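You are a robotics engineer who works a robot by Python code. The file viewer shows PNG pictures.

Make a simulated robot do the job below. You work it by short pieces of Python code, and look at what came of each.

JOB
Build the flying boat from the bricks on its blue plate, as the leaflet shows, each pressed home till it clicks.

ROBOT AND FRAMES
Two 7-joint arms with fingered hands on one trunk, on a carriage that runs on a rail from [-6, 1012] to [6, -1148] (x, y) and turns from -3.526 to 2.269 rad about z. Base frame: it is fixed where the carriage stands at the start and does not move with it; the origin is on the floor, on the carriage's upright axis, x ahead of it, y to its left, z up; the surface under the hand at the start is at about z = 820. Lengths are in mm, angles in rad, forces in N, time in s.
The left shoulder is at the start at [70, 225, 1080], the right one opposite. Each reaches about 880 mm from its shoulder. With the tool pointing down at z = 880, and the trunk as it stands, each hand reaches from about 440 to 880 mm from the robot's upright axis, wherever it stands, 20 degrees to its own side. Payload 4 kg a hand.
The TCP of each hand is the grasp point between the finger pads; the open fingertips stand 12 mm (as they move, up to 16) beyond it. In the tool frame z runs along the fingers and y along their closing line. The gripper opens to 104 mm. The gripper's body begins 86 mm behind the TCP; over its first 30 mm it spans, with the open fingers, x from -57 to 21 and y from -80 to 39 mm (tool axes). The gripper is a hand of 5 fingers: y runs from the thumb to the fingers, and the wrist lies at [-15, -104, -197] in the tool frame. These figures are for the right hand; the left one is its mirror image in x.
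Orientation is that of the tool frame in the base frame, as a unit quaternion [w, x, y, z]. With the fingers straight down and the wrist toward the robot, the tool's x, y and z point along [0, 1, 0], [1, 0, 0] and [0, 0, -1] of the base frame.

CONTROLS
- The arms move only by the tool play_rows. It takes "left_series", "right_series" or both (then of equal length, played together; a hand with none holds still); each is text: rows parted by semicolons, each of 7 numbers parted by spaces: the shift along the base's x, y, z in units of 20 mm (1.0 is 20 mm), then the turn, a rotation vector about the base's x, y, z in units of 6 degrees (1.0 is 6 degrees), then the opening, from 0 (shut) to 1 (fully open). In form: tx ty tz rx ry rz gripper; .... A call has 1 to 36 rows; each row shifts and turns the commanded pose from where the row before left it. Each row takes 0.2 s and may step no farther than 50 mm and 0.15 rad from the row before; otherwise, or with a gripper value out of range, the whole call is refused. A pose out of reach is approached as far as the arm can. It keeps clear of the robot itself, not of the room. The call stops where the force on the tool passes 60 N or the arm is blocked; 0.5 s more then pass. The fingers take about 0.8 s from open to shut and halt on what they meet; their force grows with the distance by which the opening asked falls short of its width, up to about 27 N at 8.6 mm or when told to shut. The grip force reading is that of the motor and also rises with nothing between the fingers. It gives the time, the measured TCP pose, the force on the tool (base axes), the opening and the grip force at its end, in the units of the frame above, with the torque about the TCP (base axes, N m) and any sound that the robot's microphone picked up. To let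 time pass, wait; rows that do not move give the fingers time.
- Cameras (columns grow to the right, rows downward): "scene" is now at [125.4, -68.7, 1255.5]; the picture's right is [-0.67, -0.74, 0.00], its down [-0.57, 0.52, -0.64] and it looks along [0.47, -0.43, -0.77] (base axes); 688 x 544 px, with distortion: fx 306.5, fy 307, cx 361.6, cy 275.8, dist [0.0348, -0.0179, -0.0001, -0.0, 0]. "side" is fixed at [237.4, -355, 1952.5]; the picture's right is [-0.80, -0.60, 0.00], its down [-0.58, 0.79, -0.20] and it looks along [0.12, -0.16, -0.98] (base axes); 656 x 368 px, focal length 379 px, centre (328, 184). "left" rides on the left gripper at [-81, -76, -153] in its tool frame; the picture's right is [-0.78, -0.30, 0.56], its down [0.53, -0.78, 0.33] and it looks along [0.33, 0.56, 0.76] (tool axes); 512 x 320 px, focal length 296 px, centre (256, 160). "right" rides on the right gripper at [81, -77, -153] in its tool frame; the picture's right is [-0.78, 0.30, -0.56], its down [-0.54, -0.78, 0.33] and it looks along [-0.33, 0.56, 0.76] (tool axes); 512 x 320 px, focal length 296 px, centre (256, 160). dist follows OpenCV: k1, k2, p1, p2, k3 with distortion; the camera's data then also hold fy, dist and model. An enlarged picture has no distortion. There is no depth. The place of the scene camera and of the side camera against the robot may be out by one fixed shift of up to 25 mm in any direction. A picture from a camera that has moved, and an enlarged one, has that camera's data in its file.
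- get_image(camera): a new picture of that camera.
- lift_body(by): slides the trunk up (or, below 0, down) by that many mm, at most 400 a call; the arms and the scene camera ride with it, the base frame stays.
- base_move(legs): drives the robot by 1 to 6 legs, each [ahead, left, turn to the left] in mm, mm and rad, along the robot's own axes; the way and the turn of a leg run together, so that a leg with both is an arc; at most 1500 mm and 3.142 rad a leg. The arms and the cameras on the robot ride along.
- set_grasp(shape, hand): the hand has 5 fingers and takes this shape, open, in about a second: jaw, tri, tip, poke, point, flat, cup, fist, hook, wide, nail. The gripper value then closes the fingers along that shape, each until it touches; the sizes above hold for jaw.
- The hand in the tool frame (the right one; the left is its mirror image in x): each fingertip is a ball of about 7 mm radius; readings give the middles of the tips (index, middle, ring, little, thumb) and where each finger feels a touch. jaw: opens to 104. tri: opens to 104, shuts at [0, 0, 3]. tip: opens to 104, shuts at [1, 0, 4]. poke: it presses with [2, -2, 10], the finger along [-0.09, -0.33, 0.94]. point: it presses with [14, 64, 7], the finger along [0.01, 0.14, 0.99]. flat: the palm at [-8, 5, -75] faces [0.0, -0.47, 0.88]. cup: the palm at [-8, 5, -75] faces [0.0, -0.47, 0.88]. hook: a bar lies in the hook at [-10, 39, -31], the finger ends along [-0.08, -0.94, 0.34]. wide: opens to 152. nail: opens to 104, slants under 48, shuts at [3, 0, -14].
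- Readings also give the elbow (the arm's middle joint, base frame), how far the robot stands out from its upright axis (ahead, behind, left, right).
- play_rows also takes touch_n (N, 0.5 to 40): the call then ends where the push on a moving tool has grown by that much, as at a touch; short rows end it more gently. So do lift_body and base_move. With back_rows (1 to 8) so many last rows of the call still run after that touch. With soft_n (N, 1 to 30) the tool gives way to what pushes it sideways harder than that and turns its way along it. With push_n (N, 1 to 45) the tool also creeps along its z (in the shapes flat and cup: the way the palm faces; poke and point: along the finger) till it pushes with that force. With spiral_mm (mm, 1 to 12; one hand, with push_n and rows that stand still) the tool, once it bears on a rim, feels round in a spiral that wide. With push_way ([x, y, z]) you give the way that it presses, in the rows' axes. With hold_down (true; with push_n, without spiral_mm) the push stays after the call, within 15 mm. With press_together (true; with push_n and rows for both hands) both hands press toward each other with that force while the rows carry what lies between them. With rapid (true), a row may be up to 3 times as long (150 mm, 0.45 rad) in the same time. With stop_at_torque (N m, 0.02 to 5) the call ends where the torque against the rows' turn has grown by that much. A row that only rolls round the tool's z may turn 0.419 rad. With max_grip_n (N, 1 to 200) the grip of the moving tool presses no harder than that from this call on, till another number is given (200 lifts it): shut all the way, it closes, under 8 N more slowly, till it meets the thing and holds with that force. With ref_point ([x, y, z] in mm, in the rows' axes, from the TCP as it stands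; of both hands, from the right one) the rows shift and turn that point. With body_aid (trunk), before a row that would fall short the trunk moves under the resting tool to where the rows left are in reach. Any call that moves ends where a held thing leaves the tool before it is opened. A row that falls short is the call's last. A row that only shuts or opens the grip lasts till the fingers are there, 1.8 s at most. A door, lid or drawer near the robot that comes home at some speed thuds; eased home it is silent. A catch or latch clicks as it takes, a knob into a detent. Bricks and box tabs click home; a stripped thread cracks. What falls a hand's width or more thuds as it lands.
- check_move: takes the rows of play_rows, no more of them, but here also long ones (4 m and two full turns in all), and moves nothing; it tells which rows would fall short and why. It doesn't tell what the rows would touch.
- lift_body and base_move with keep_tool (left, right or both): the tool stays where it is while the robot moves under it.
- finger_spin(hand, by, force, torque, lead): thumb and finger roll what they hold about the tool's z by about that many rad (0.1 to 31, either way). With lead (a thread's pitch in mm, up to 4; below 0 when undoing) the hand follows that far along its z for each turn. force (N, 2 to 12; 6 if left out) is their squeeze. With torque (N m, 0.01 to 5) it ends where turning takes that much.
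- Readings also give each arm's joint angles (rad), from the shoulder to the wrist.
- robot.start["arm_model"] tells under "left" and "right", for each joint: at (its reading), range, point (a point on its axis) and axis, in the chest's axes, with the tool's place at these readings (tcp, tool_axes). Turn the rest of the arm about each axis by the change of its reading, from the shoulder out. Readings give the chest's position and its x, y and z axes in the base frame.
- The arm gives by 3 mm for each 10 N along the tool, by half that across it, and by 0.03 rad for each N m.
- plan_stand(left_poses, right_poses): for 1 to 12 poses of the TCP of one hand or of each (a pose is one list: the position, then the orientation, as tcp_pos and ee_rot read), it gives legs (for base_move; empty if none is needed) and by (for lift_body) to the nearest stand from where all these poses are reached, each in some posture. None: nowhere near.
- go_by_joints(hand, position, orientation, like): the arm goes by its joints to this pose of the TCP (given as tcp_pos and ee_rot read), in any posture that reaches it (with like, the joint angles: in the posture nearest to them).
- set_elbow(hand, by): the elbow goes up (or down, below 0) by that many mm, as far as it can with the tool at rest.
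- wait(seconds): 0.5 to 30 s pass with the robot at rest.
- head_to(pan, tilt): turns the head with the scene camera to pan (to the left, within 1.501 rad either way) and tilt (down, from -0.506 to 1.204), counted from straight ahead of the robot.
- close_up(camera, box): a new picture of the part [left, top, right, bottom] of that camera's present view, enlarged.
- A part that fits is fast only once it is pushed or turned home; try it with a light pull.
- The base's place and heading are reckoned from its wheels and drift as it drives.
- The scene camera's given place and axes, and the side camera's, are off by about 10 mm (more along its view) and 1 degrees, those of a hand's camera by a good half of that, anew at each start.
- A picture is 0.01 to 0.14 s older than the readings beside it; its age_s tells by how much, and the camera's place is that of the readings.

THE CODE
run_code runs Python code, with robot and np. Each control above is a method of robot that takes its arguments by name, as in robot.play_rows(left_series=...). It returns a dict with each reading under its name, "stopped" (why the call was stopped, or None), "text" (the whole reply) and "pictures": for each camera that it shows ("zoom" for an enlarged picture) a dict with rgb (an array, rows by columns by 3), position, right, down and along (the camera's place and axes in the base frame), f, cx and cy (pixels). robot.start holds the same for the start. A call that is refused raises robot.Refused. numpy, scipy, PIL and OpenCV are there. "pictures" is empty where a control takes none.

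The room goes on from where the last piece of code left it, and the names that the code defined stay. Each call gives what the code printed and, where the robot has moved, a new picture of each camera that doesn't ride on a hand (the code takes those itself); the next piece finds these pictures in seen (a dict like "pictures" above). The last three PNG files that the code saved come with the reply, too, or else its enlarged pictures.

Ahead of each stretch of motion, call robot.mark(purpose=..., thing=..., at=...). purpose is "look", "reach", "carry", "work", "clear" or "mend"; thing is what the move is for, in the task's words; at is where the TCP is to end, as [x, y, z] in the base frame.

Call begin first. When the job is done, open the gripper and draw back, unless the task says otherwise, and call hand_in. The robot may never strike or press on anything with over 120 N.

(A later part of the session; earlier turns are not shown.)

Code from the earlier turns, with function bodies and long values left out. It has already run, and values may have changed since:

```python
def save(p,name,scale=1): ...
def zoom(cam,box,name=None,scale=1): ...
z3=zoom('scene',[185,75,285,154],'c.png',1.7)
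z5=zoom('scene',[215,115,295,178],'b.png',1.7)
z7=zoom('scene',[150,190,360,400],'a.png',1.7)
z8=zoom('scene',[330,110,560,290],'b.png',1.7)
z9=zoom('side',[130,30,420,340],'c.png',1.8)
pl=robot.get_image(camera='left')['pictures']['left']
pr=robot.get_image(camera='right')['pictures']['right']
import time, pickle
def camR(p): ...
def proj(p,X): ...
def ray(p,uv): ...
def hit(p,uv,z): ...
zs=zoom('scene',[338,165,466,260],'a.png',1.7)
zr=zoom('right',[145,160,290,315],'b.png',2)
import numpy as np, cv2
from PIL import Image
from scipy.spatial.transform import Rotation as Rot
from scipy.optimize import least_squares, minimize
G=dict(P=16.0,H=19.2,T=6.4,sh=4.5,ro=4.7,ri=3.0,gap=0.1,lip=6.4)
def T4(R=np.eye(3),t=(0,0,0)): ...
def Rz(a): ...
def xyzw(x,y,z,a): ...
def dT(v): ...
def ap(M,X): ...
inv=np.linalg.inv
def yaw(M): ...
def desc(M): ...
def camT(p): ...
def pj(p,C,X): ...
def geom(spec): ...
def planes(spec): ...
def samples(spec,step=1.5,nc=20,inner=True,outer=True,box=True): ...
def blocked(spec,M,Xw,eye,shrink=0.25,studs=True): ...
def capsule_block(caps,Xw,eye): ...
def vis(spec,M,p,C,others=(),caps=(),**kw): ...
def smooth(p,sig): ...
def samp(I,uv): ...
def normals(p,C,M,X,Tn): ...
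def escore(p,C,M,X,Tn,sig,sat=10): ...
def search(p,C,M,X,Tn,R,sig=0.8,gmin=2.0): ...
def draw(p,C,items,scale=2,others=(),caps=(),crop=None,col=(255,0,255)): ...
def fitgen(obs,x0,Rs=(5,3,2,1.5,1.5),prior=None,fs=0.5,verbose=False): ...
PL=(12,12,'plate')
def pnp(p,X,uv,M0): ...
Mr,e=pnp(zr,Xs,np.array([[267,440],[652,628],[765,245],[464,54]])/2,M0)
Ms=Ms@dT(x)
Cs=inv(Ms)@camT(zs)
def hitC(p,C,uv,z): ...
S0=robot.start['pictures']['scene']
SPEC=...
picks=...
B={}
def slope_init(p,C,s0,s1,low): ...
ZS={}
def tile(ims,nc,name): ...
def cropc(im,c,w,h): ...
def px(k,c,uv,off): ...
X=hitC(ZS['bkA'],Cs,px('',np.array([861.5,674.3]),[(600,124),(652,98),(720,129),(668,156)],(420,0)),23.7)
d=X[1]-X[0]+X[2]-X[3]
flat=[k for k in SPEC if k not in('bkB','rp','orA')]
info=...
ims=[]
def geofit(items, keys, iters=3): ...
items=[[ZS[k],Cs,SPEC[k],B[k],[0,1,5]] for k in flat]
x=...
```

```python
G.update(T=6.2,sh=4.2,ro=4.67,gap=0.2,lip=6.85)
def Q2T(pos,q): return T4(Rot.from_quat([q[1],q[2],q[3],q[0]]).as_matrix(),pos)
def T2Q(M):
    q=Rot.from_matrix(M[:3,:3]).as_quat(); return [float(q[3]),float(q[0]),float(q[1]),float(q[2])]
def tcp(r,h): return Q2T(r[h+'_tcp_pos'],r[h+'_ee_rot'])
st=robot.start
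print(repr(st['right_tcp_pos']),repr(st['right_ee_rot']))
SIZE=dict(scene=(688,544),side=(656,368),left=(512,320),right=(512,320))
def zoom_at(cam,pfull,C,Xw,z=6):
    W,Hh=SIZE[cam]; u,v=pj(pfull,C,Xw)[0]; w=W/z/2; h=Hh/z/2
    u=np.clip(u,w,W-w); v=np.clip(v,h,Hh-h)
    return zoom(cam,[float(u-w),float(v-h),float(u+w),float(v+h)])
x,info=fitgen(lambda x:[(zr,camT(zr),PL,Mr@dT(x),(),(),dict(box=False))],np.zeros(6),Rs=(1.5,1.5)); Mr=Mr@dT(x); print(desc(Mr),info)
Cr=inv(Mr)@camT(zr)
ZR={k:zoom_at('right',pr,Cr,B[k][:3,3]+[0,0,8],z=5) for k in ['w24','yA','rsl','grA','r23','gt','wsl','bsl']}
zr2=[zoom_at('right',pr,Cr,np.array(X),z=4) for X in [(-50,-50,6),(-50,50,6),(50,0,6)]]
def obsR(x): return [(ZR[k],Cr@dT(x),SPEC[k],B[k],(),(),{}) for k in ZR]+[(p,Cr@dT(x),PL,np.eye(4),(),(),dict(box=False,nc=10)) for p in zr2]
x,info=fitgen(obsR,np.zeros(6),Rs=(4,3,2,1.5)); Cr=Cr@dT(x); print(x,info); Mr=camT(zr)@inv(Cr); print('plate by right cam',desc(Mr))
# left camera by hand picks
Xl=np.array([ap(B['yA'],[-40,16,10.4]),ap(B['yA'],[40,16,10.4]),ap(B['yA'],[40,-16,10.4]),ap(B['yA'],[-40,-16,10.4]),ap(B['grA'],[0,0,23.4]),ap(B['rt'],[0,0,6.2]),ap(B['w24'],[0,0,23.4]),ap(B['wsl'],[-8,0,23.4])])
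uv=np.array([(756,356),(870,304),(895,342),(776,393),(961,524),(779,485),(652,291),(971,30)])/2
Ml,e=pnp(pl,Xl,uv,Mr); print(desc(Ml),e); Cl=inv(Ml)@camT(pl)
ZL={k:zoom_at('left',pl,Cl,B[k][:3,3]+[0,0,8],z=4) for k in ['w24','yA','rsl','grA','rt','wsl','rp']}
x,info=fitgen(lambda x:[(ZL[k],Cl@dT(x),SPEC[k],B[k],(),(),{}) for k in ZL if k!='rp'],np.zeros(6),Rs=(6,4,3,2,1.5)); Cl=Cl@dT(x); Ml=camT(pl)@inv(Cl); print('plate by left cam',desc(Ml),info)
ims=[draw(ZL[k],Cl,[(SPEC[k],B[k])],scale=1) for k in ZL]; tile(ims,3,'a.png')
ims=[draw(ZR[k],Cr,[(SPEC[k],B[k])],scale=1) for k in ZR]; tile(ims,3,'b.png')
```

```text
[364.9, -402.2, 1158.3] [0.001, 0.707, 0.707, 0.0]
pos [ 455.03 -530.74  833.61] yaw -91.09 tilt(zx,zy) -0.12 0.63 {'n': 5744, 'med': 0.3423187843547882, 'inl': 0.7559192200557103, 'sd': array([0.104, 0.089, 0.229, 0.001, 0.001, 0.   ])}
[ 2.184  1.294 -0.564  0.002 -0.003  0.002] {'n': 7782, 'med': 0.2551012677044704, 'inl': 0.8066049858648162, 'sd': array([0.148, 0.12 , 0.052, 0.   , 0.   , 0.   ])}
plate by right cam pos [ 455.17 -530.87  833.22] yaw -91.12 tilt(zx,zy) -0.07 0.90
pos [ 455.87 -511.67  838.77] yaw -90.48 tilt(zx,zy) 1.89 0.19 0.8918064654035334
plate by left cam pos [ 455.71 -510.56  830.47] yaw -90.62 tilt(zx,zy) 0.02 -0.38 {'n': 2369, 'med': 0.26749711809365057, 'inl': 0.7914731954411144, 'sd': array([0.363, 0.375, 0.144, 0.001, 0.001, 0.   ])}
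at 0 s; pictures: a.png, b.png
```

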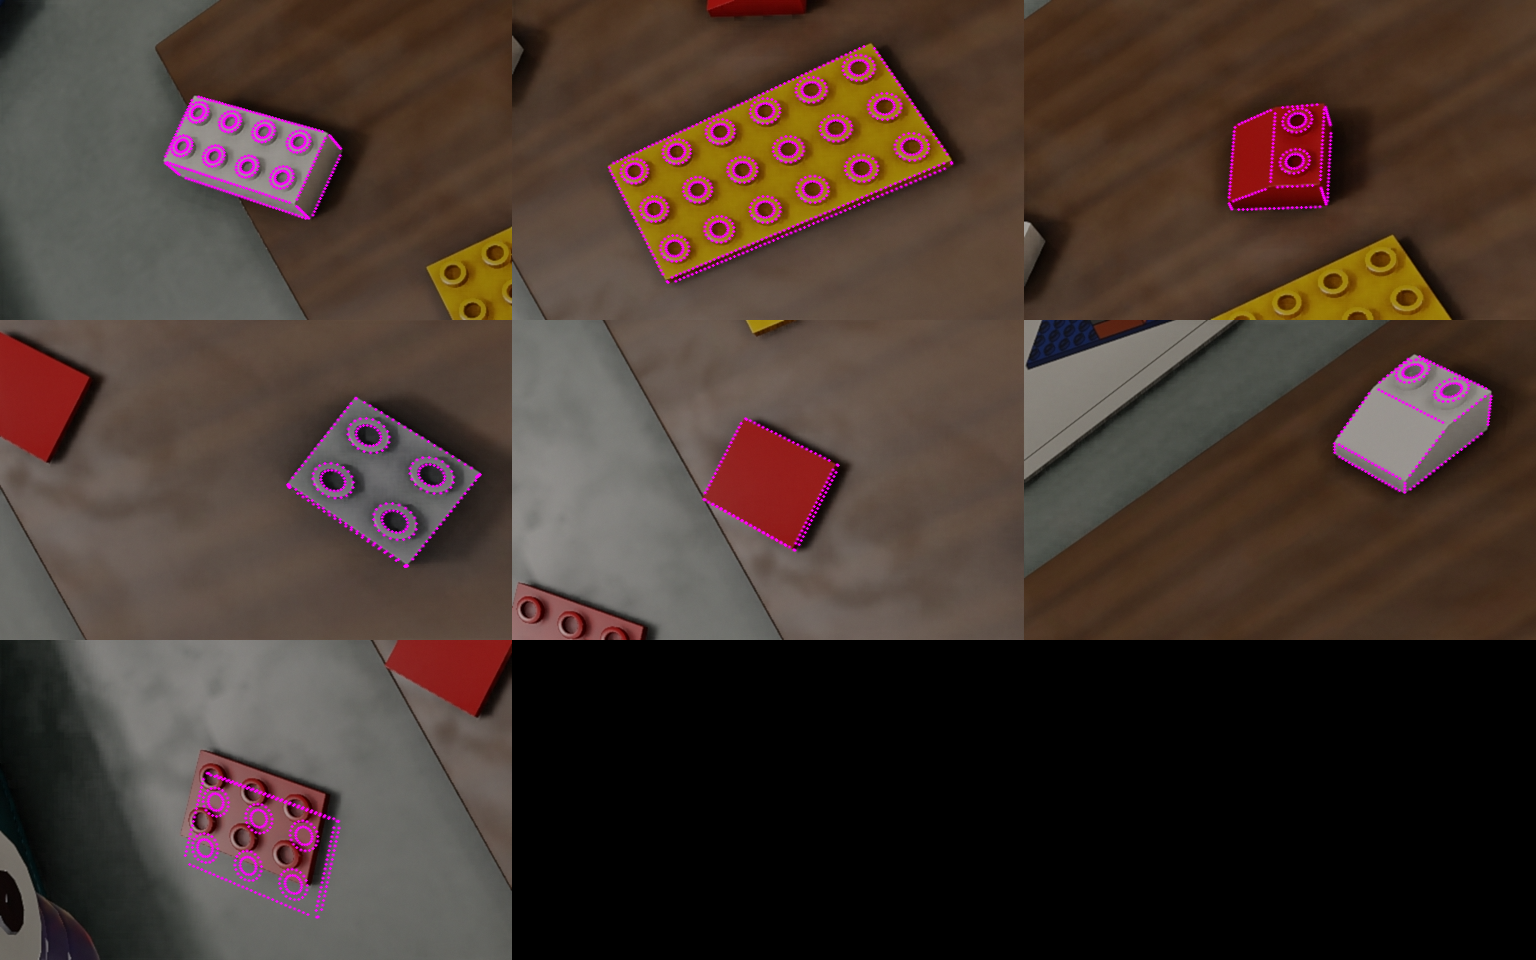

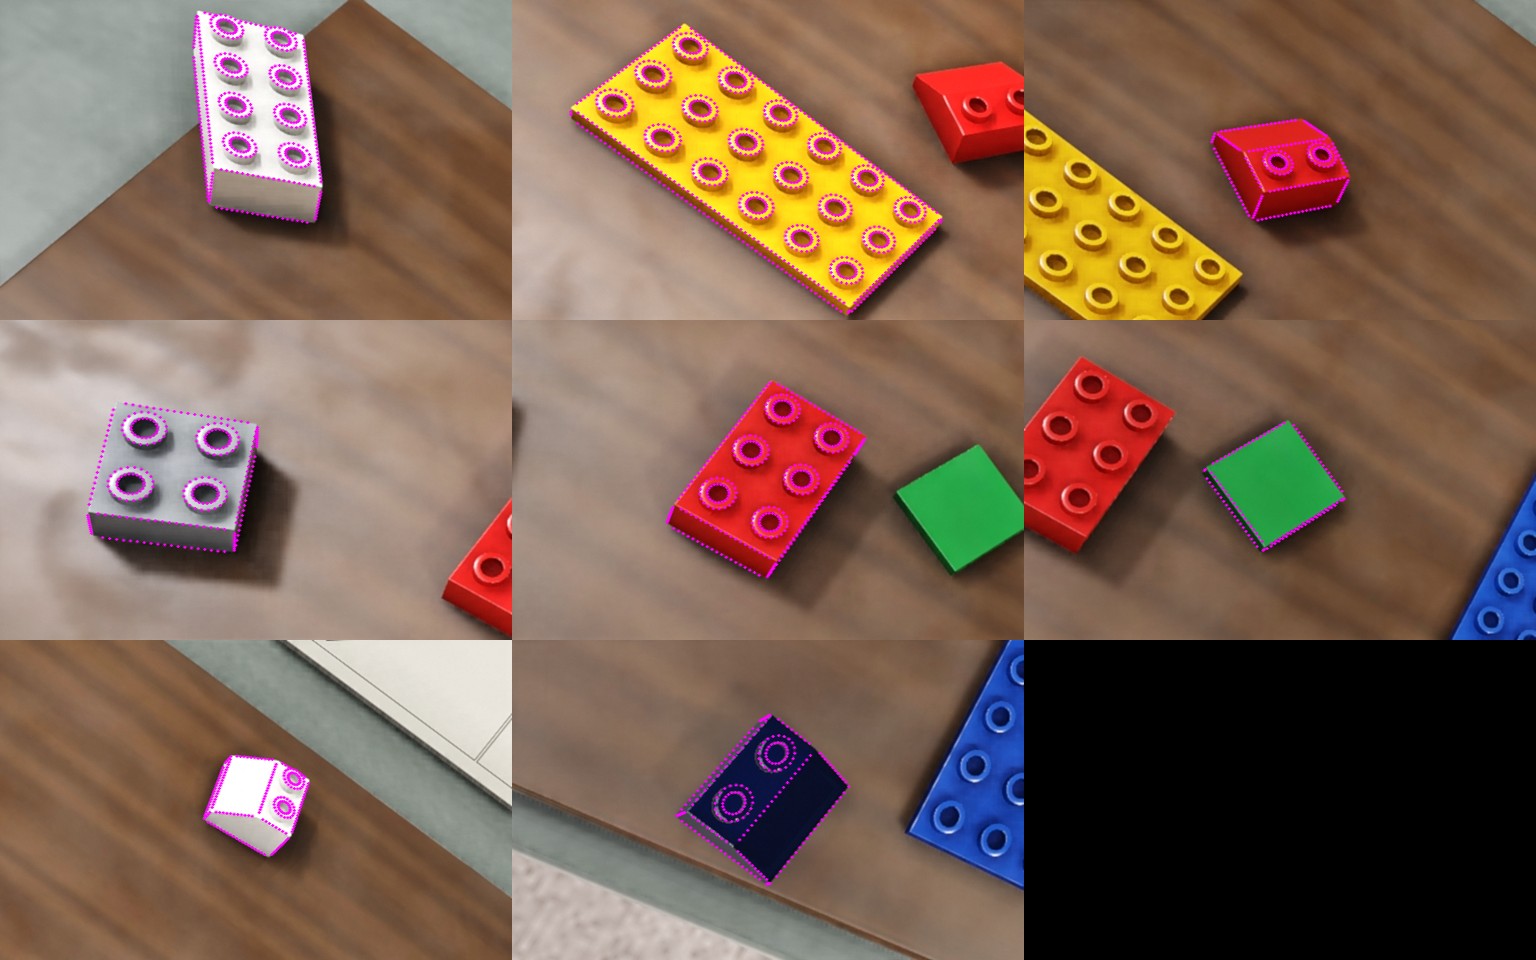

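```python
def tri(views):
    A=np.zeros((3,3));b=np.zeros(3)
    for p,C,uv in views:
        d=hitC(p,C,[uv],0)[0]-C[:3,3]; d/=np.linalg.norm(d); P=np.eye(3)-np.outer(d,d); A+=P; b+=P@C[:3,3]
    return np.linalg.solve(A,b)
X=tri([(ZL['rp'],Cl,(249,814+1-640)),(ZS['rp'],Cs,pj(ZS['rp'],Cs,ap(B['rp'],[0,0,10.4]))[0])]); print(X)
M=B['rp'].copy(); M[:3,3]=X-[0,0,10.4]
x,info=fitgen(lambda x:[(p,C,SPEC['rp'],M@xyzw(*x),(),(),{}) for p,C in[(ZL['rp'],Cl),(ZS['rp'],Cs)]],np.zeros(4),Rs=(5,3,2,1.5)); B['rp']=M@xyzw(*x); print(desc(B['rp']),info)
zt=B['rp'][2,3]
p,uv=picks['orA']; X=hitC(p,Cs,np.array(uv)/1.7,23.4+zt); d=X[1]-X[0]+X[2]-X[3]; M=xyzw(*X.mean(0)[:2],zt,np.arctan2(d[1],d[0]))
x,info=fitgen(lambda x:[(ZS['orA'],Cs,SPEC['orA'],M@xyzw(x[0],x[1],0,x[2]),(),(),{})],np.zeros(3),Rs=(5,3,2,1.5)); B['orA']=M@xyzw(x[0],x[1],0,x[2]); print(desc(B['orA']),info)
x,i2=fitgen(lambda x:[(ZS['orA'],Cs,SPEC['orA'],B['orA']@dT(x),(),(),{})],np.zeros(6),Rs=(2,1.5,1.5)); print(x,i2)
# side camera
SD=robot.start['pictures']['side']
Xl=np.array([ap(B[k],[0,0,h]) for k,h in [('w24',19),('yA',6),('wsl',15),('yB',6),('bkA',19),('y26',6),('grB',19),('w26',19),('grA',19),('r22',19)]])
uv=np.array([(337,446),(437,445),(448,274),(532,221),(717,71),(747,131),(852,128),(760,230),(510,500),(640,167)])/1.8
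Md,e=pnp(z9,Xl,uv,Mr); print(desc(Md),e); Cd=inv(Md)@camT(z9)
ZD={k:zoom_at('side',SD,Cd,B[k][:3,3]+[0,0,8],z=6) for k in ['w24','yA','yB','y26','grB','w26','grA','orA','bkB','wsl','bkA']}
x,info=fitgen(lambda x:[(ZD[k],Cd@dT(x),SPEC[k],B[k],(),(),{}) for k in ZD if k not in('bkB','orA')],np.zeros(6),Rs=(6,4,3,2,1.5)); Cd=Cd@dT(x); Md=camT(SD)@inv(Cd); print('plate by side cam',desc(Md),info)
uv=px('',np.array([862.1,674.6]),[(990,118),(1032,151),(1186,204),(1133,305),(977,259),(940,218)],(840,0))
a=15.8; X=np.array([(a,a,19.2),(-a,a,19.2),(-a,-a,19.2),(-a,-a,0),(-a,a,0),(a,a,0)])
M0=xyzw(*B['bkB'][:2,3],0,0.3); s=least_squares(lambda x:(pj(ZS['bkB'],Cs,ap(M0@dT(x),X))-uv).ravel(),np.zeros(6)); B['bkB']=M0@dT(s.x); print(desc(B['bkB']),s.fun)
ims=[cropc(draw(ZD[k],Cd,[(SPEC[k],B[k])],scale=2),pj(ZD[k],Cd,B[k][:3,3])[0]*2,400,400) for k in ['bkB','orA','grB']]+[cropc(draw(ZS[k],Cs,[(SPEC[k],B[k])],scale=2),pj(ZS[k],Cs,B[k][:3,3])[0]*2,400,400) for k in ['bkB','orA','rp']]; tile(ims,3,'a.png')
```

```text
[-477.539   10.681   -1.921]
pos [-477.99   11.    -12.17] yaw -40.39 tilt(zx,zy) 0.00 0.00 {'n': 780, 'med': 0.3870944214117806, 'inl': 0.6525641025641026, 'sd': array([0.05 , 0.044, 0.088, 0.002])}
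pos [-435.36 -108.85  -12.17] yaw -56.74 tilt(zx,zy) 0.00 0.00 {'n': 414, 'med': 0.343208629338102, 'inl': 0.7922705314009661, 'sd': array([0.034, 0.027, 0.002])}
[-0.882  0.635 -1.708  0.007  0.004 -0.   ] {'n': 414, 'med': 0.2466568845158112, 'inl': 0.8647342995169082, 'sd': array([0.327, 0.176, 0.599, 0.003, 0.004, 0.002])}
pos [ 471.89 -510.04  813.23] yaw -90.39 tilt(zx,zy) -0.96 -0.03 0.7179189603155862
plate by side cam pos [ 469.87 -509.6   820.12] yaw -90.38 tilt(zx,zy) -0.32 -0.32 {'n': 5205, 'med': 0.33160651949932396, 'inl': 0.7131604226705092, 'sd': array([0.518, 0.647, 0.148, 0.001, 0.   , 0.   ])}
pos [443.7   36.62 -14.36] yaw 42.41 tilt(zx,zy) 19.47 0.50 [-0.021 -0.337 -0.594  0.712  0.22  -0.285 -0.136  0.546  0.59  -0.902 -0.056  0.263]
at 0 s; pictures: a.png
```

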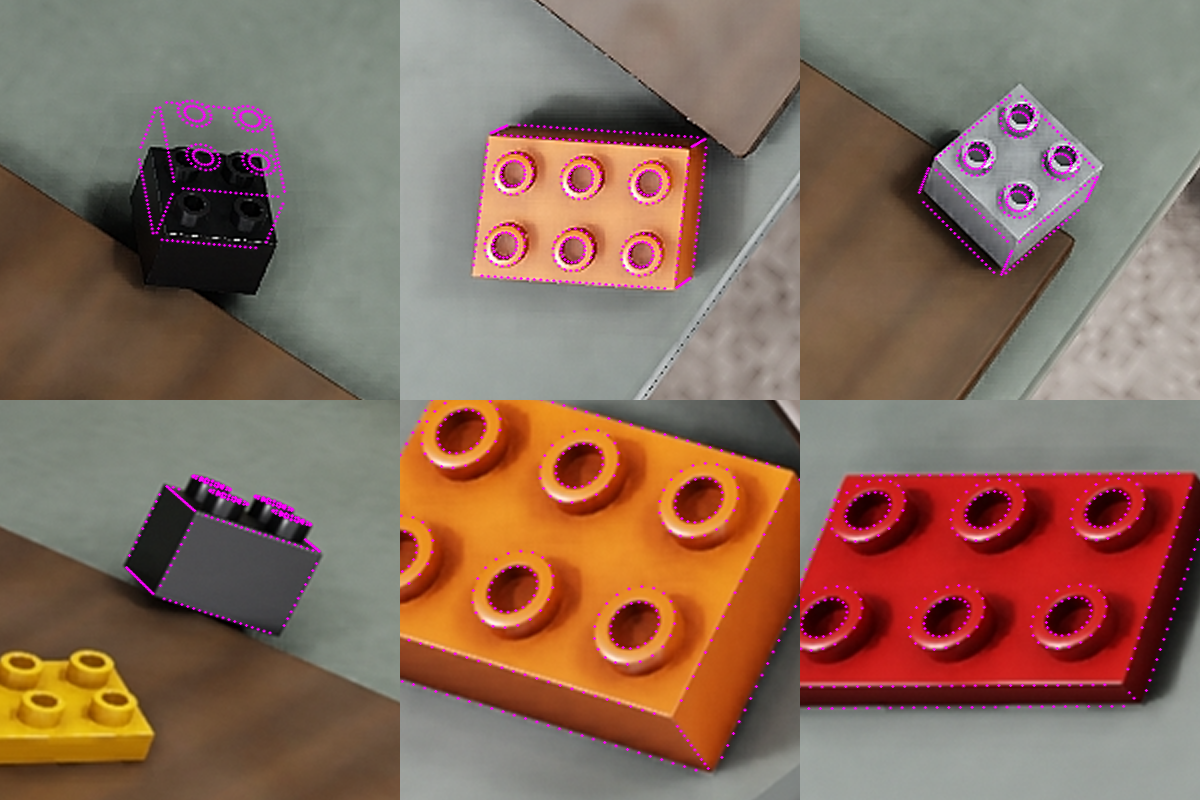

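```python
X=tri([(ZD['bkB'],Cd,pj(ZD['bkB'],Cd,B['bkB'][:3,3])[0]+(np.array([(220,237)])[0]-200)/2),(ZS['bkB'],Cs,uv[1:3].mean(0))])
M=B['bkB'].copy(); M[:3,3]+=X-ap(M,[-15.8,0,19.2])
x,info=fitgen(lambda x:[(p,C,SPEC['bkB'],M@dT(x),(),(),{}) for p,C in[(ZD['bkB'],Cd),(ZS['bkB'],Cs)]],np.zeros(6),Rs=(4,3,2,1.5)); B['bkB']=M@dT(x); print(desc(B['bkB']),info)
Mp=xyzw(455.5,-521,832,np.radians(-90.8))
for k in SPEC: print(k,desc(Mp@B[k]))
AM=robot.start['arm_model']
def fk(h,q,full=False):
    m=AM[h]; M=np.eye(4); pts=[];axs=[]
    for i in range(7):
        a=np.array(m['axis'][i]);a=a/np.linalg.norm(a); p=np.array(m['point'][i])
        pts.append(ap(M,p)); axs.append(M[:3,:3]@a)
        R=Rot.from_rotvec(a*(q[i]-m['at'][i])).as_matrix(); M=M@T4(R,p-R@p)
    R=np.array(m['tool_axes']).T; u,s,vt=np.linalg.svd(R)
    E=M@T4(u@vt,m['tcp'])
    return (E,np.array(pts),np.array(axs)) if full else E
def jac(E,pts,axs): return np.vstack([np.cross(axs,E[:3,3]-pts).T/300,axs.T])
def ik(h,Tg,q0,it=60,center=0.3):
    q=np.array(q0,float); rg=np.array(AM[h]['range']); mid=rg.mean(1); hw=(rg[:,1]-rg[:,0])/2
    for i in range(it):
        E,pts,axs=fk(h,q,True); e=np.r_[(Tg[:3,3]-E[:3,3])/300,Rot.from_matrix(Tg[:3,:3]@E[:3,:3].T).as_rotvec()]
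        J=jac(E,pts,axs); Jp=J.T@np.linalg.inv(J@J.T+1e-3*np.eye(6)); g=-((q-mid)/hw)**5/hw
        dq=Jp@e+(center if i<it-8 else 0)*(np.eye(7)-np.linalg.pinv(J)@J)@g; n=np.abs(dq).max()
        q=np.clip(q+dq*min(1,0.4/(n+1e-9)),rg[:,0],rg[:,1])
        if n<1e-4: break
    return q,np.linalg.norm(e),np.minimum(q-rg[:,0],rg[:,1]-q).min()
R0=np.array([[0,1,0],[1,0,0],[0,0,-1.]]).T
def HT(pos,psi): return T4(Rz(psi)@R0,pos)
def chest(y,lift,hd=0): return xyzw(0,y,1079.5+lift,hd)
t=time.time()
for lift in (100,200,300):
  Ci=inv(chest(-520,lift))
  for h,pos in (('right',(455,-521,870)),('left',(700,-401,846)),('left',(455,-609,860))):
    out={}
    q0,e,m=ik(h,Ci@HT(pos,0),AM[h]['at'],it=100)
    for sg in (1,-1):
        q=q0
        for a in range(0,226,15):
            q,e,m=ik(h,Ci@HT(pos,np.radians(sg*a)),q,it=30); out[sg*a]=m if e<5e-3 else -1
            if e>5e-3: break
    print(lift,h,pos,q0,' '.join('%d:%.1f'%(a,out[a]) for a in sorted(out) if a%30==0 or out[a]<0))
print(time.time()-t)
```

```text
pos [426.22  28.59  -5.46] yaw 41.64 tilt(zx,zy) 20.00 0.44 {'n': 573, 'med': 0.30254451899476476, 'inl': 0.7172774869109948, 'sd': array([0.159, 0.116, 0.067, 0.005, 0.005, 0.006])}
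w24 pos [ 665.24 -125.72  832.  ] yaw -142.55 tilt(zx,zy) 0.00 0.00
w26 pos [ 379.38 -722.84  832.  ] yaw -87.34 tilt(zx,zy) 0.00 0.00
wsl pos [ 700.61 -400.71  832.  ] yaw 96.95 tilt(zx,zy) 0.00 0.00
orA pos [352.74 -84.16 819.83] yaw -147.54 tilt(zx,zy) 0.00 0.00
orB pos [ 485.8  -690.84  832.  ] yaw 142.73 tilt(zx,zy) 0.00 0.00
grA pos [ 429.72 -209.64  832.  ] yaw -154.99 tilt(zx,zy) 0.00 0.00
grB pos [ 359.67 -933.18  832.  ] yaw -101.78 tilt(zx,zy) 0.00 0.00
r23 pos [ 461.34 -296.48  832.  ] yaw 179.36 tilt(zx,zy) 0.00 0.00
r22 pos [ 576.86 -695.12  832.  ] yaw -108.47 tilt(zx,zy) 0.00 0.00
bsl pos [ 353.13 -383.35  832.  ] yaw -101.60 tilt(zx,zy) 0.00 0.00
y26 pos [ 485.13 -839.44  832.  ] yaw -128.61 tilt(zx,zy) 0.00 0.00
yA pos [ 558.09 -206.64  832.  ] yaw -95.13 tilt(zx,zy) 0.00 0.00
yB pos [ 656.15 -538.71  832.  ] yaw 155.15 tilt(zx,zy) 0.00 0.00
rt pos [ 492.43 -135.15  832.  ] yaw -145.68 tilt(zx,zy) 0.00 0.00
gt pos [ 487.3  -350.56  832.  ] yaw -115.34 tilt(zx,zy) 0.00 0.00
rp pos [473.17 -43.21 819.83] yaw -131.19 tilt(zx,zy) 0.00 0.00
rsl pos [ 623.12 -243.05  832.  ] yaw 55.28 tilt(zx,zy) 0.00 0.00
bkA pos [ 575.4  -889.23  832.  ] yaw -89.96 tilt(zx,zy) 0.00 0.00
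bkB pos [ 478.13 -947.58  826.54] yaw -49.16 tilt(zx,zy) 0.16 -20.00
100 right (455, -521, 870) [ 1.369  0.376 -1.746  2.086  0.648 -1.578  1.781] -90:-1.0 -60:0.2 -30:0.3 0:0.4 30:0.4 60:0.5 90:0.7 120:0.8 150:0.5 180:0.3 210:0.2
100 left (700, -401, 846) [ 1.453  0.446 -1.801  1.296 -2.215  0.918 -1.981] -45:-1.0 -30:0.2 0:0.6 30:0.6 60:0.5 90:-1.0
100 left (455, -609, 860) [ 1.606  0.023 -1.979  1.856 -2.283  1.407 -1.117] -90:-1.0 -60:0.6 -30:0.4 0:0.4 30:0.3 60:0.1 90:0.1 120:0.1 150:0.1 180:0.3 210:0.5
200 right (455, -521, 870) [ 0.798  0.381 -1.436  1.93   0.201 -1.571  1.443] -45:-1.0 -30:0.1 0:0.4 30:0.6 60:0.6 90:0.8 120:0.8 150:0.5 180:0.4 210:0.2
200 left (700, -401, 846) [ 1.283  0.36  -1.836  1.102 -2.332  0.764 -1.932] -45:-1.0 -30:0.1 0:0.5 30:0.5 60:0.4 75:-1.0
200 left (455, -609, 860) [ 1.345  0.013 -2.041  1.698 -2.521  1.368 -1.13 ] -90:-1.0 -60:0.5 -30:0.2 0:0.3 30:0.3 60:0.1 90:0.1 120:0.0 150:0.1 180:0.2 210:0.4
300 right (455, -521, 870) [ 0.48   0.312 -1.258  1.687 -0.066 -1.341  1.288] -105:-1.0 -90:0.0 -60:0.2 -30:0.4 0:0.7 30:0.8 60:0.9 90:0.9 120:0.7 150:0.6 180:0.4 210:0.3
300 left (700, -401, 846) [ 1.106  0.195 -1.873  0.733 -2.348  0.551 -1.964] -30:-1.0 0:0.5 30:0.4 60:-1.0
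300 left (455, -609, 860) [ 1.115 -0.02  -2.089  1.446 -2.704  1.247 -1.147] -90:-1.0 -60:0.3 -30:0.0 0:0.2 30:0.2 60:0.1 90:-1.0
4.290684700012207
at 0 s; pictures: none, as the robot has not moved
```

```python
def hitb(p,C,uv,z): return ap(Mp,hitC(p,C,uv,z))
print('leaflet foot',hitb(S0,Cs,[(228,187),(354,131),(192,156)],-12)); print('leaflet top',ap(Mp,tri([(S0,Cs,(146,40)),(SD,Cd,(67,114))])))
print('board',hitb(S0,Cs,[(164,228),(274,367),(541,168),(420,111)],0))
print('teal box',ap(Mp,tri([(S0,Cs,(38,221)),(SD,Cd,(69,262))])), hitb(S0,Cs,[(163,467)],-12))
print('tray',hitb(S0,Cs,[(373,129),(445,98)],-12),'towel',hitb(S0,Cs,[(489,112),(568,141)],-12))
def tgt(u0,v0,nu,nv,z,a=0): return xyzw((u0+nu/2-6)*16,(v0+nv/2-6)*16,z,np.radians(a))
z0=G['T']; H_=19.2
TG=dict(w24=tgt(0,5,4,2,z0),w26=tgt(4,5,6,2,z0),wsl=tgt(10,5,2,2,z0),orA=tgt(5,0,3,2,z0),orB=tgt(5,10,3,2,z0),
 grA=tgt(5,0,2,2,z0+H_),grB=tgt(5,10,2,2,z0+H_),r23=tgt(5,5,3,2,z0+H_),r22=tgt(0,5,2,2,z0+H_),bsl=tgt(8,5,2,2,z0+H_),
 y26=tgt(0,3,2,6,z0+2*H_,90),yA=tgt(5,0,3,6,z0+2*H_,90),yB=tgt(5,6,3,6,z0+2*H_,90),
 rt=tgt(5,10,2,2,z0+2*H_+6.4),gt=tgt(5,0,2,2,z0+2*H_+6.4),rp=tgt(5,5,3,2,z0+2*H_+6.4),rsl=tgt(0,5,2,2,z0+2*H_+6.4),bkA=tgt(6,8,2,2,z0+2*H_+6.4),bkB=tgt(6,2,2,2,z0+2*H_+6.4))
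plan=[('w26','right',2.7,-1),('w24','left',-52.5,-1),('wsl','right',7,179),('orB','right',52.7,-1),('orA','left',-147.5,-91),('grB','right',78,89),('grA','left',-65,-91),('r23','left',-90.6,-1),
('r22','right',71.5,89),('bsl','left',-11.6,-1),('y26','right',-38.6,89),('yA','left',-5,-91),('yB','right',65,89),('rt','left',-55.7,-91),('gt','left',-25,-1),('rp','left',-131,-91),('rsl','left',-34.7,-181),('bkA','right',90,89),('bkB','right',41,89)]
def path_ik(h,Ci,q,p0,a0,p1,a1):
    n=int(max(np.linalg.norm(np.array(p1)-p0)/100,abs(a1-a0)/25))+1; mm=9
    for s in np.arange(1,n+1)/n:
        q,e,m=ik(h,Ci@HT(np.array(p0)*(1-s)+np.array(p1)*s,np.radians(a0*(1-s)+a1*s)),q,it=20)
    return q,(m if e<5e-3 else -e)
for yb,lift in [(-480,100),(-480,200),(-540,150),(-420,150)]:
    Ci=inv(chest(yb,lift)); o=[]; base={}
    for h,sg in(('right',1),('left',-1)):
        p=np.array([480,yb-sg*150,950.]); q=np.array([1.0,0.5,-1.3,1.8,0.,-1.2,0.6]) ; base[h]=(ik(h,Ci@HT(p,np.radians(60*sg)),q,it=100)[0],p,60*sg)
    for k,h,a0,a1 in plan:
        q,p,a=base[h]; p0=(Mp@B[k])[:3,3]+[0,0,14]; p1=(Mp@TG[k])[:3,3]+[0,0,14]
        q0,m0=path_ik(h,Ci,q,p,a,p0,a0); q1,m1=path_ik(h,Ci,q,p,a,p1,a1); o.append('%s %.2f/%.2f'%(k,m0,m1))
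    print(yb,lift,base['right'][0],base['left'][0]); print('   ',', '.join(o))
```

```text
leaflet foot [[ 806.161 -278.086  820.   ]
 [ 817.959 -697.189  820.   ]
 [ 997.347 -270.54   820.   ]]
leaflet top [ 954.018 -273.295 1084.05 ]
board [[ 742.147 -107.477  832.   ]
 [ 331.145 -116.348  832.   ]
 [ 333.283 -913.135  832.   ]
 [ 758.197 -928.335  832.   ]]
teal box [793.681  50.654 907.994] [[317.727  54.261 820.   ]]
tray [[  789.128  -749.497   820.   ]
 [  785.185 -1093.885   820.   ]] towel [[  619.328 -1115.778   820.   ]
 [  357.853 -1125.158   820.   ]]
-480 100 [ 1.16   1.015 -1.18   2.066  1.435 -1.058 -0.057] [ 1.159  1.015 -1.18   2.066  1.434 -1.058 -0.057]
    w26 0.02/0.35, w24 0.92/0.34, wsl 0.36/0.28, orB 0.54/0.50, orA 0.34/0.50, grB 0.56/0.90, grA 0.49/0.46, r23 0.68/0.28, r22 0.96/0.72, bsl 0.01/0.28, y26 0.40/0.71, yA 0.61/0.56, yB 0.81/0.79, rt 0.76/0.76, gt 0.39/0.12, rp 0.25/0.73, rsl 0.97/0.25, bkA 0.50/0.78, bkB 0.84/0.42
-480 200 [ 0.945  0.981 -1.221  1.986  1.266 -0.896 -0.124] [ 0.945  0.982 -1.221  1.986  1.266 -0.896 -0.124]
    w26 0.24/0.51, w24 0.68/0.49, wsl 0.23/0.35, orB 0.71/0.63, orA 0.48/0.67, grB 0.56/0.91, grA 0.67/0.62, r23 0.85/0.39, r22 1.08/0.84, bsl 0.24/0.38, y26 0.58/0.84, yA 0.78/0.69, yB 0.72/0.92, rt 0.93/0.72, gt 0.57/0.18, rp 0.35/0.82, rsl 1.15/0.32, bkA 0.57/0.91, bkB 0.81/0.55
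-540 150 [ 1.043  1.003 -1.194  2.038  1.343 -0.98  -0.088] [ 1.043  1.004 -1.194  2.038  1.343 -0.98  -0.088]
    w26 0.12/0.34, w24 0.60/0.39, wsl 0.06/0.32, orB 0.59/0.50, orA 0.36/0.49, grB 0.68/0.80, grA 0.67/0.45, r23 0.81/0.35, r22 1.06/0.70, bsl 0.07/0.32, y26 0.45/0.70, yA 0.74/0.54, yB 0.65/0.88, rt 0.91/0.89, gt 0.47/0.13, rp 0.23/0.70, rsl 1.11/0.28, bkA 0.64/0.88, bkB 0.83/0.53
-420 150 [ 1.043  1.003 -1.194  2.038  1.343 -0.98  -0.088] [ 1.043  1.004 -1.194  2.038  1.343 -0.98  -0.088]
    w26 0.17/0.35, w24 0.98/0.35, wsl 0.49/0.29, orB 0.67/0.61, orA 0.46/0.68, grB 0.47/0.93, grA 0.50/0.64, r23 0.74/0.30, r22 0.97/0.71, bsl 0.20/0.32, y26 0.55/0.69, yA 0.66/0.71, yB 0.88/0.83, rt 0.73/0.59, gt 0.51/0.09, rp 0.38/0.67, rsl 1.02/0.28, bkA 0.39/0.82, bkB 0.67/0.46
at 0 s; pictures: none, as the robot has not moved
```

```python
r=robot.get_image(camera='right'); print(r.keys(), r['text'])
robot.mark(purpose='reach',thing='bricks and blue plate',at=[365,-862,1158])
r=robot.base_move(legs=[[0,-460,0]]); print(r['text'])
r=robot.lift_body(by=200,keep_tool='both'); print(r['text'])
robot.mark(purpose='look',thing='blue plate',at=r['right_tcp_pos'])
r=robot.head_to(pan=-0.12,tilt=1.02); print(r['text']); last=r
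```

```text
dict_keys(['stopped', 'text', 'taken', 'pictures']) taken
time: 2.9
left_tcp_pos: [488.7, -553.7, 1128.9]
left_ee_rot: [0.0, 0.704, 0.71, 0.0]
left_force: [-0.2, -0.1, 0.4]
left_torque: [0.01, 0.0, -0.01]
left_width: 103.4
left_finger_force: 0.0
left_shape: jaw
left_fingertips: [[-6.3, 57.2, 3.2], [11.2, 58.9, 4.0], [28.9, 59.8, 0.4], [43.3, 56.8, -19.4], [-0.2, -58.7, 2.0]]
left_joint angles: [2.107, 0.077, -1.415, 1.546, -1.686, 1.714, -1.688]
left_elbow: [360.2, -226.5, 1257.1]
right_tcp_pos: [371.7, -860.2, 1158.6]
right_ee_rot: [0.001, 0.705, 0.709, -0.001]
right_force: [0.0, 0.6, -0.7]
right_torque: [-0.02, 0.04, -0.03]
right_width: 103.4
right_finger_force: 0.1
right_shape: jaw
right_fingertips: [[5.3, 58.0, 3.4], [-10.7, 59.0, 4.1], [-28.5, 59.3, 0.1], [-43.3, 56.7, -18.4], [0.2, -59.3, 2.7]]
right_joint angles: [1.503, 1.386, -0.435, 2.016, 1.648, -2.011, 0.576]
right_elbow: [146.2, -1017.2, 1093.2]
trunk travel left (down, up): [-575.0, 365.0]
robot x, y, heading: [2.5, -455.0, 0.007]
stands out: [561.0, 228.0, 1693.0, 907.0]
chest position: [2.1, -460.1, 1080.3]
chest axes: [[1.0, 0.0065, 0.0001], [-0.0065, 1.0, -0.0007], [-0.0001, 0.0007, 1.0]]
head pan, tilt: [-0.738, 0.881]
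time: 6.4
left_tcp_pos: [488.1, -553.2, 1127.1]
left_ee_rot: [0.0, 0.704, 0.71, 0.0]
left_force: [-0.2, -0.4, -0.3]
left_torque: [0.0, 0.03, -0.01]
left_width: 103.4
left_finger_force: 0.1
left_shape: jaw
left_fingertips: [[-6.3, 57.2, 3.2], [11.2, 58.9, 4.0], [28.9, 59.8, 0.4], [43.3, 56.8, -19.4], [-0.2, -58.7, 2.0]]
left_joint angles: [1.831, 0.093, -1.677, 1.813, -1.977, 1.532, -1.393]
left_elbow: [401.5, -222.9, 1360.7]
right_tcp_pos: [370.8, -861.0, 1156.8]
right_ee_rot: [0.0, 0.705, 0.709, -0.001]
right_force: [-0.1, 0.8, -0.5]
right_torque: [0.01, 0.03, 0.0]
right_width: 103.5
right_finger_force: 0.0
right_shape: jaw
right_fingertips: [[5.3, 58.0, 3.4], [-10.7, 59.0, 4.1], [-28.5, 59.3, 0.1], [-43.3, 56.7, -18.4], [0.2, -59.3, 2.7]]
right_joint angles: [1.213, 1.951, -0.995, 2.386, 1.515, -1.073, 0.552]
right_elbow: [-23.7, -1008.7, 1330.6]
trunk travel left (down, up): [-775.0, 165.0]
robot x, y, heading: [2.5, -455.5, 0.007]
stands out: [561.0, 228.0, 1693.0, 907.0]
chest position: [2.6, -461.6, 1277.0]
chest axes: [[1.0, 0.0064, 0.0], [-0.0064, 1.0, 0.0], [0.0, 0.0, 1.0]]
head pan, tilt: [-0.74, 0.881]
time: 7.8
left_tcp_pos: [488.3, -554.1, 1127.7]
left_ee_rot: [0.0, 0.704, 0.71, 0.0]
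left_force: [0.7, -0.6, 0.1]
left_torque: [0.0, 0.0, 0.02]
left_width: 103.4
left_finger_force: 0.1
left_shape: jaw
left_fingertips: [[-6.3, 57.2, 3.2], [11.2, 58.9, 4.0], [28.9, 59.8, 0.4], [43.3, 56.8, -19.4], [-0.2, -58.7, 2.0]]
left_joint angles: [1.833, 0.093, -1.676, 1.813, -1.976, 1.532, -1.393]
left_elbow: [401.4, -222.6, 1364.9]
right_tcp_pos: [370.8, -861.1, 1157.1]
right_ee_rot: [0.0, 0.705, 0.709, 0.0]
right_force: [-0.7, -0.7, 1.1]
right_torque: [0.0, -0.01, 0.0]
right_width: 103.5
right_finger_force: 0.2
right_shape: jaw
right_fingertips: [[5.3, 58.0, 3.4], [-10.7, 59.0, 4.1], [-28.5, 59.3, 0.1], [-43.3, 56.7, -18.4], [0.2, -59.3, 2.7]]
right_joint angles: [1.213, 1.953, -0.993, 2.386, 1.517, -1.073, 0.552]
right_elbow: [-23.7, -1008.7, 1330.6]
trunk travel left (down, up): [-775.0, 165.0]
robot x, y, heading: [2.5, -455.5, 0.007]
stands out: [561.0, 228.0, 1693.0, 907.0]
chest position: [2.7, -461.6, 1276.9]
chest axes: [[1.0, 0.0064, 0.0], [-0.0064, 1.0, 0.0], [0.0, 0.0, 1.0]]
head pan, tilt: [-0.122, 1.019]
at 8 s; pictures: scene, side
```

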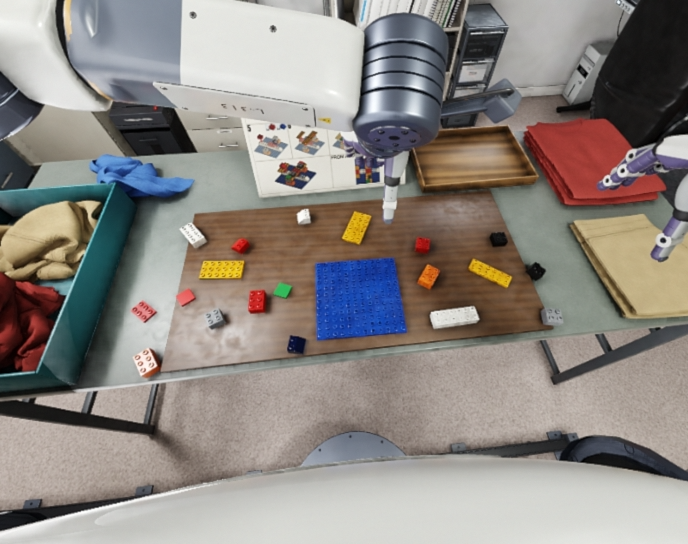

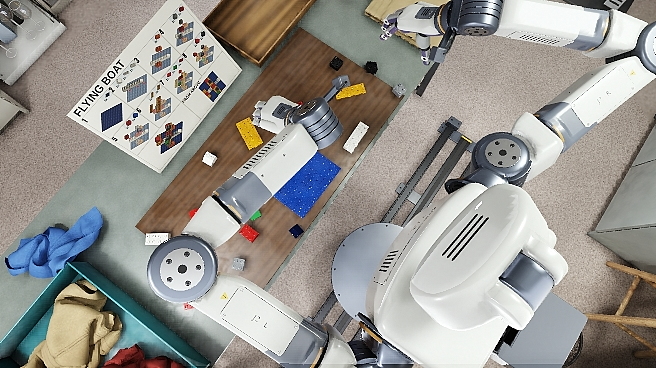

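```python
def dlt(X,uv):
    A=[]
    for (x,y,z),(u,v) in zip(X,uv):
        A+= [[x,y,z,1,0,0,0,0,-u*x,-u*y,-u*z,-u],[0,0,0,0,x,y,z,1,-v*x,-v*y,-v*z,-v]]
    return np.linalg.svd(np.array(A))[2][-1].reshape(3,4)
def gp(u,v,z): return [(u-6)*16,(v-6)*16,z]
def overlay(p,X,uv,keys,box,sc=3):
    P=dlt(np.array(X)/100,np.array(uv)/1000); f=lambda X:(lambda h:h[:,:2]/h[:,2:]*1000)(np.c_[np.array(X)/100,np.ones(len(X))]@P.T)
    print(np.abs(f(X)-uv).max())
    im=cv2.resize(p['rgb'],None,fx=1.7*sc,fy=1.7*sc,interpolation=cv2.INTER_CUBIC); eye=np.array([0.3,-0.8,0.9])*1e4
    for k in keys:
        X,Tn,K=samples(SPEC[k],step=2.5,inner=False,outer=False); Xw=ap(TG[k],X); ok=np.ones(len(X),bool)
        for j in keys: ok&=~blocked(SPEC[j],TG[j],Xw,eye,studs=False)
        for u,v in f(Xw[ok])*sc: cv2.circle(im,(int(u),int(v)),2,(0,255,255),-1)
    return im[box[1]*sc:box[3]*sc,box[0]*sc:box[2]*sc]
zz=z0+2*H_
im=overlay(z5,[gp(0,0,z0),gp(12,0,z0),gp(12,12,z0),gp(12,0,0),gp(5,0,zz+12.8),gp(7,2,zz+12.8),gp(5,12,zz+12.8),gp(7,12,zz+12.8),gp(0,3,zz+6.4),gp(2,9,zz+6.4)],
  np.array([(331,683),(765,690),(888,369),(769,704),(464,578),(557,527),(595,243),(665,249),(314,500),(457,333)]),list(TG),(290,220,910,720),2)
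Image.fromarray(im).save('a.png')
im=overlay(z3,[gp(0,0,z0),gp(12,0,z0),gp(12,12,z0),gp(12,0,0),gp(0,12,z0),gp(0,5,z0+H_),gp(10,5,z0+H_),gp(10,5,z0),gp(5,5,z0+2*H_),gp(4,5,z0+H_)],
  np.array([(223,667),(529,686),(613,473),(532,695),(315,441),(246,543),(500,566),(513,590),(362,525),(350,553)]),['w24','w26','wsl','orA','orB','grA','grB','r23'],(190,370,640,710),3)
Image.fromarray(im).save('b.png')
```

```text
1.272073894893765
2.4459367456405516
at 8 s; pictures: a.png, b.png
```

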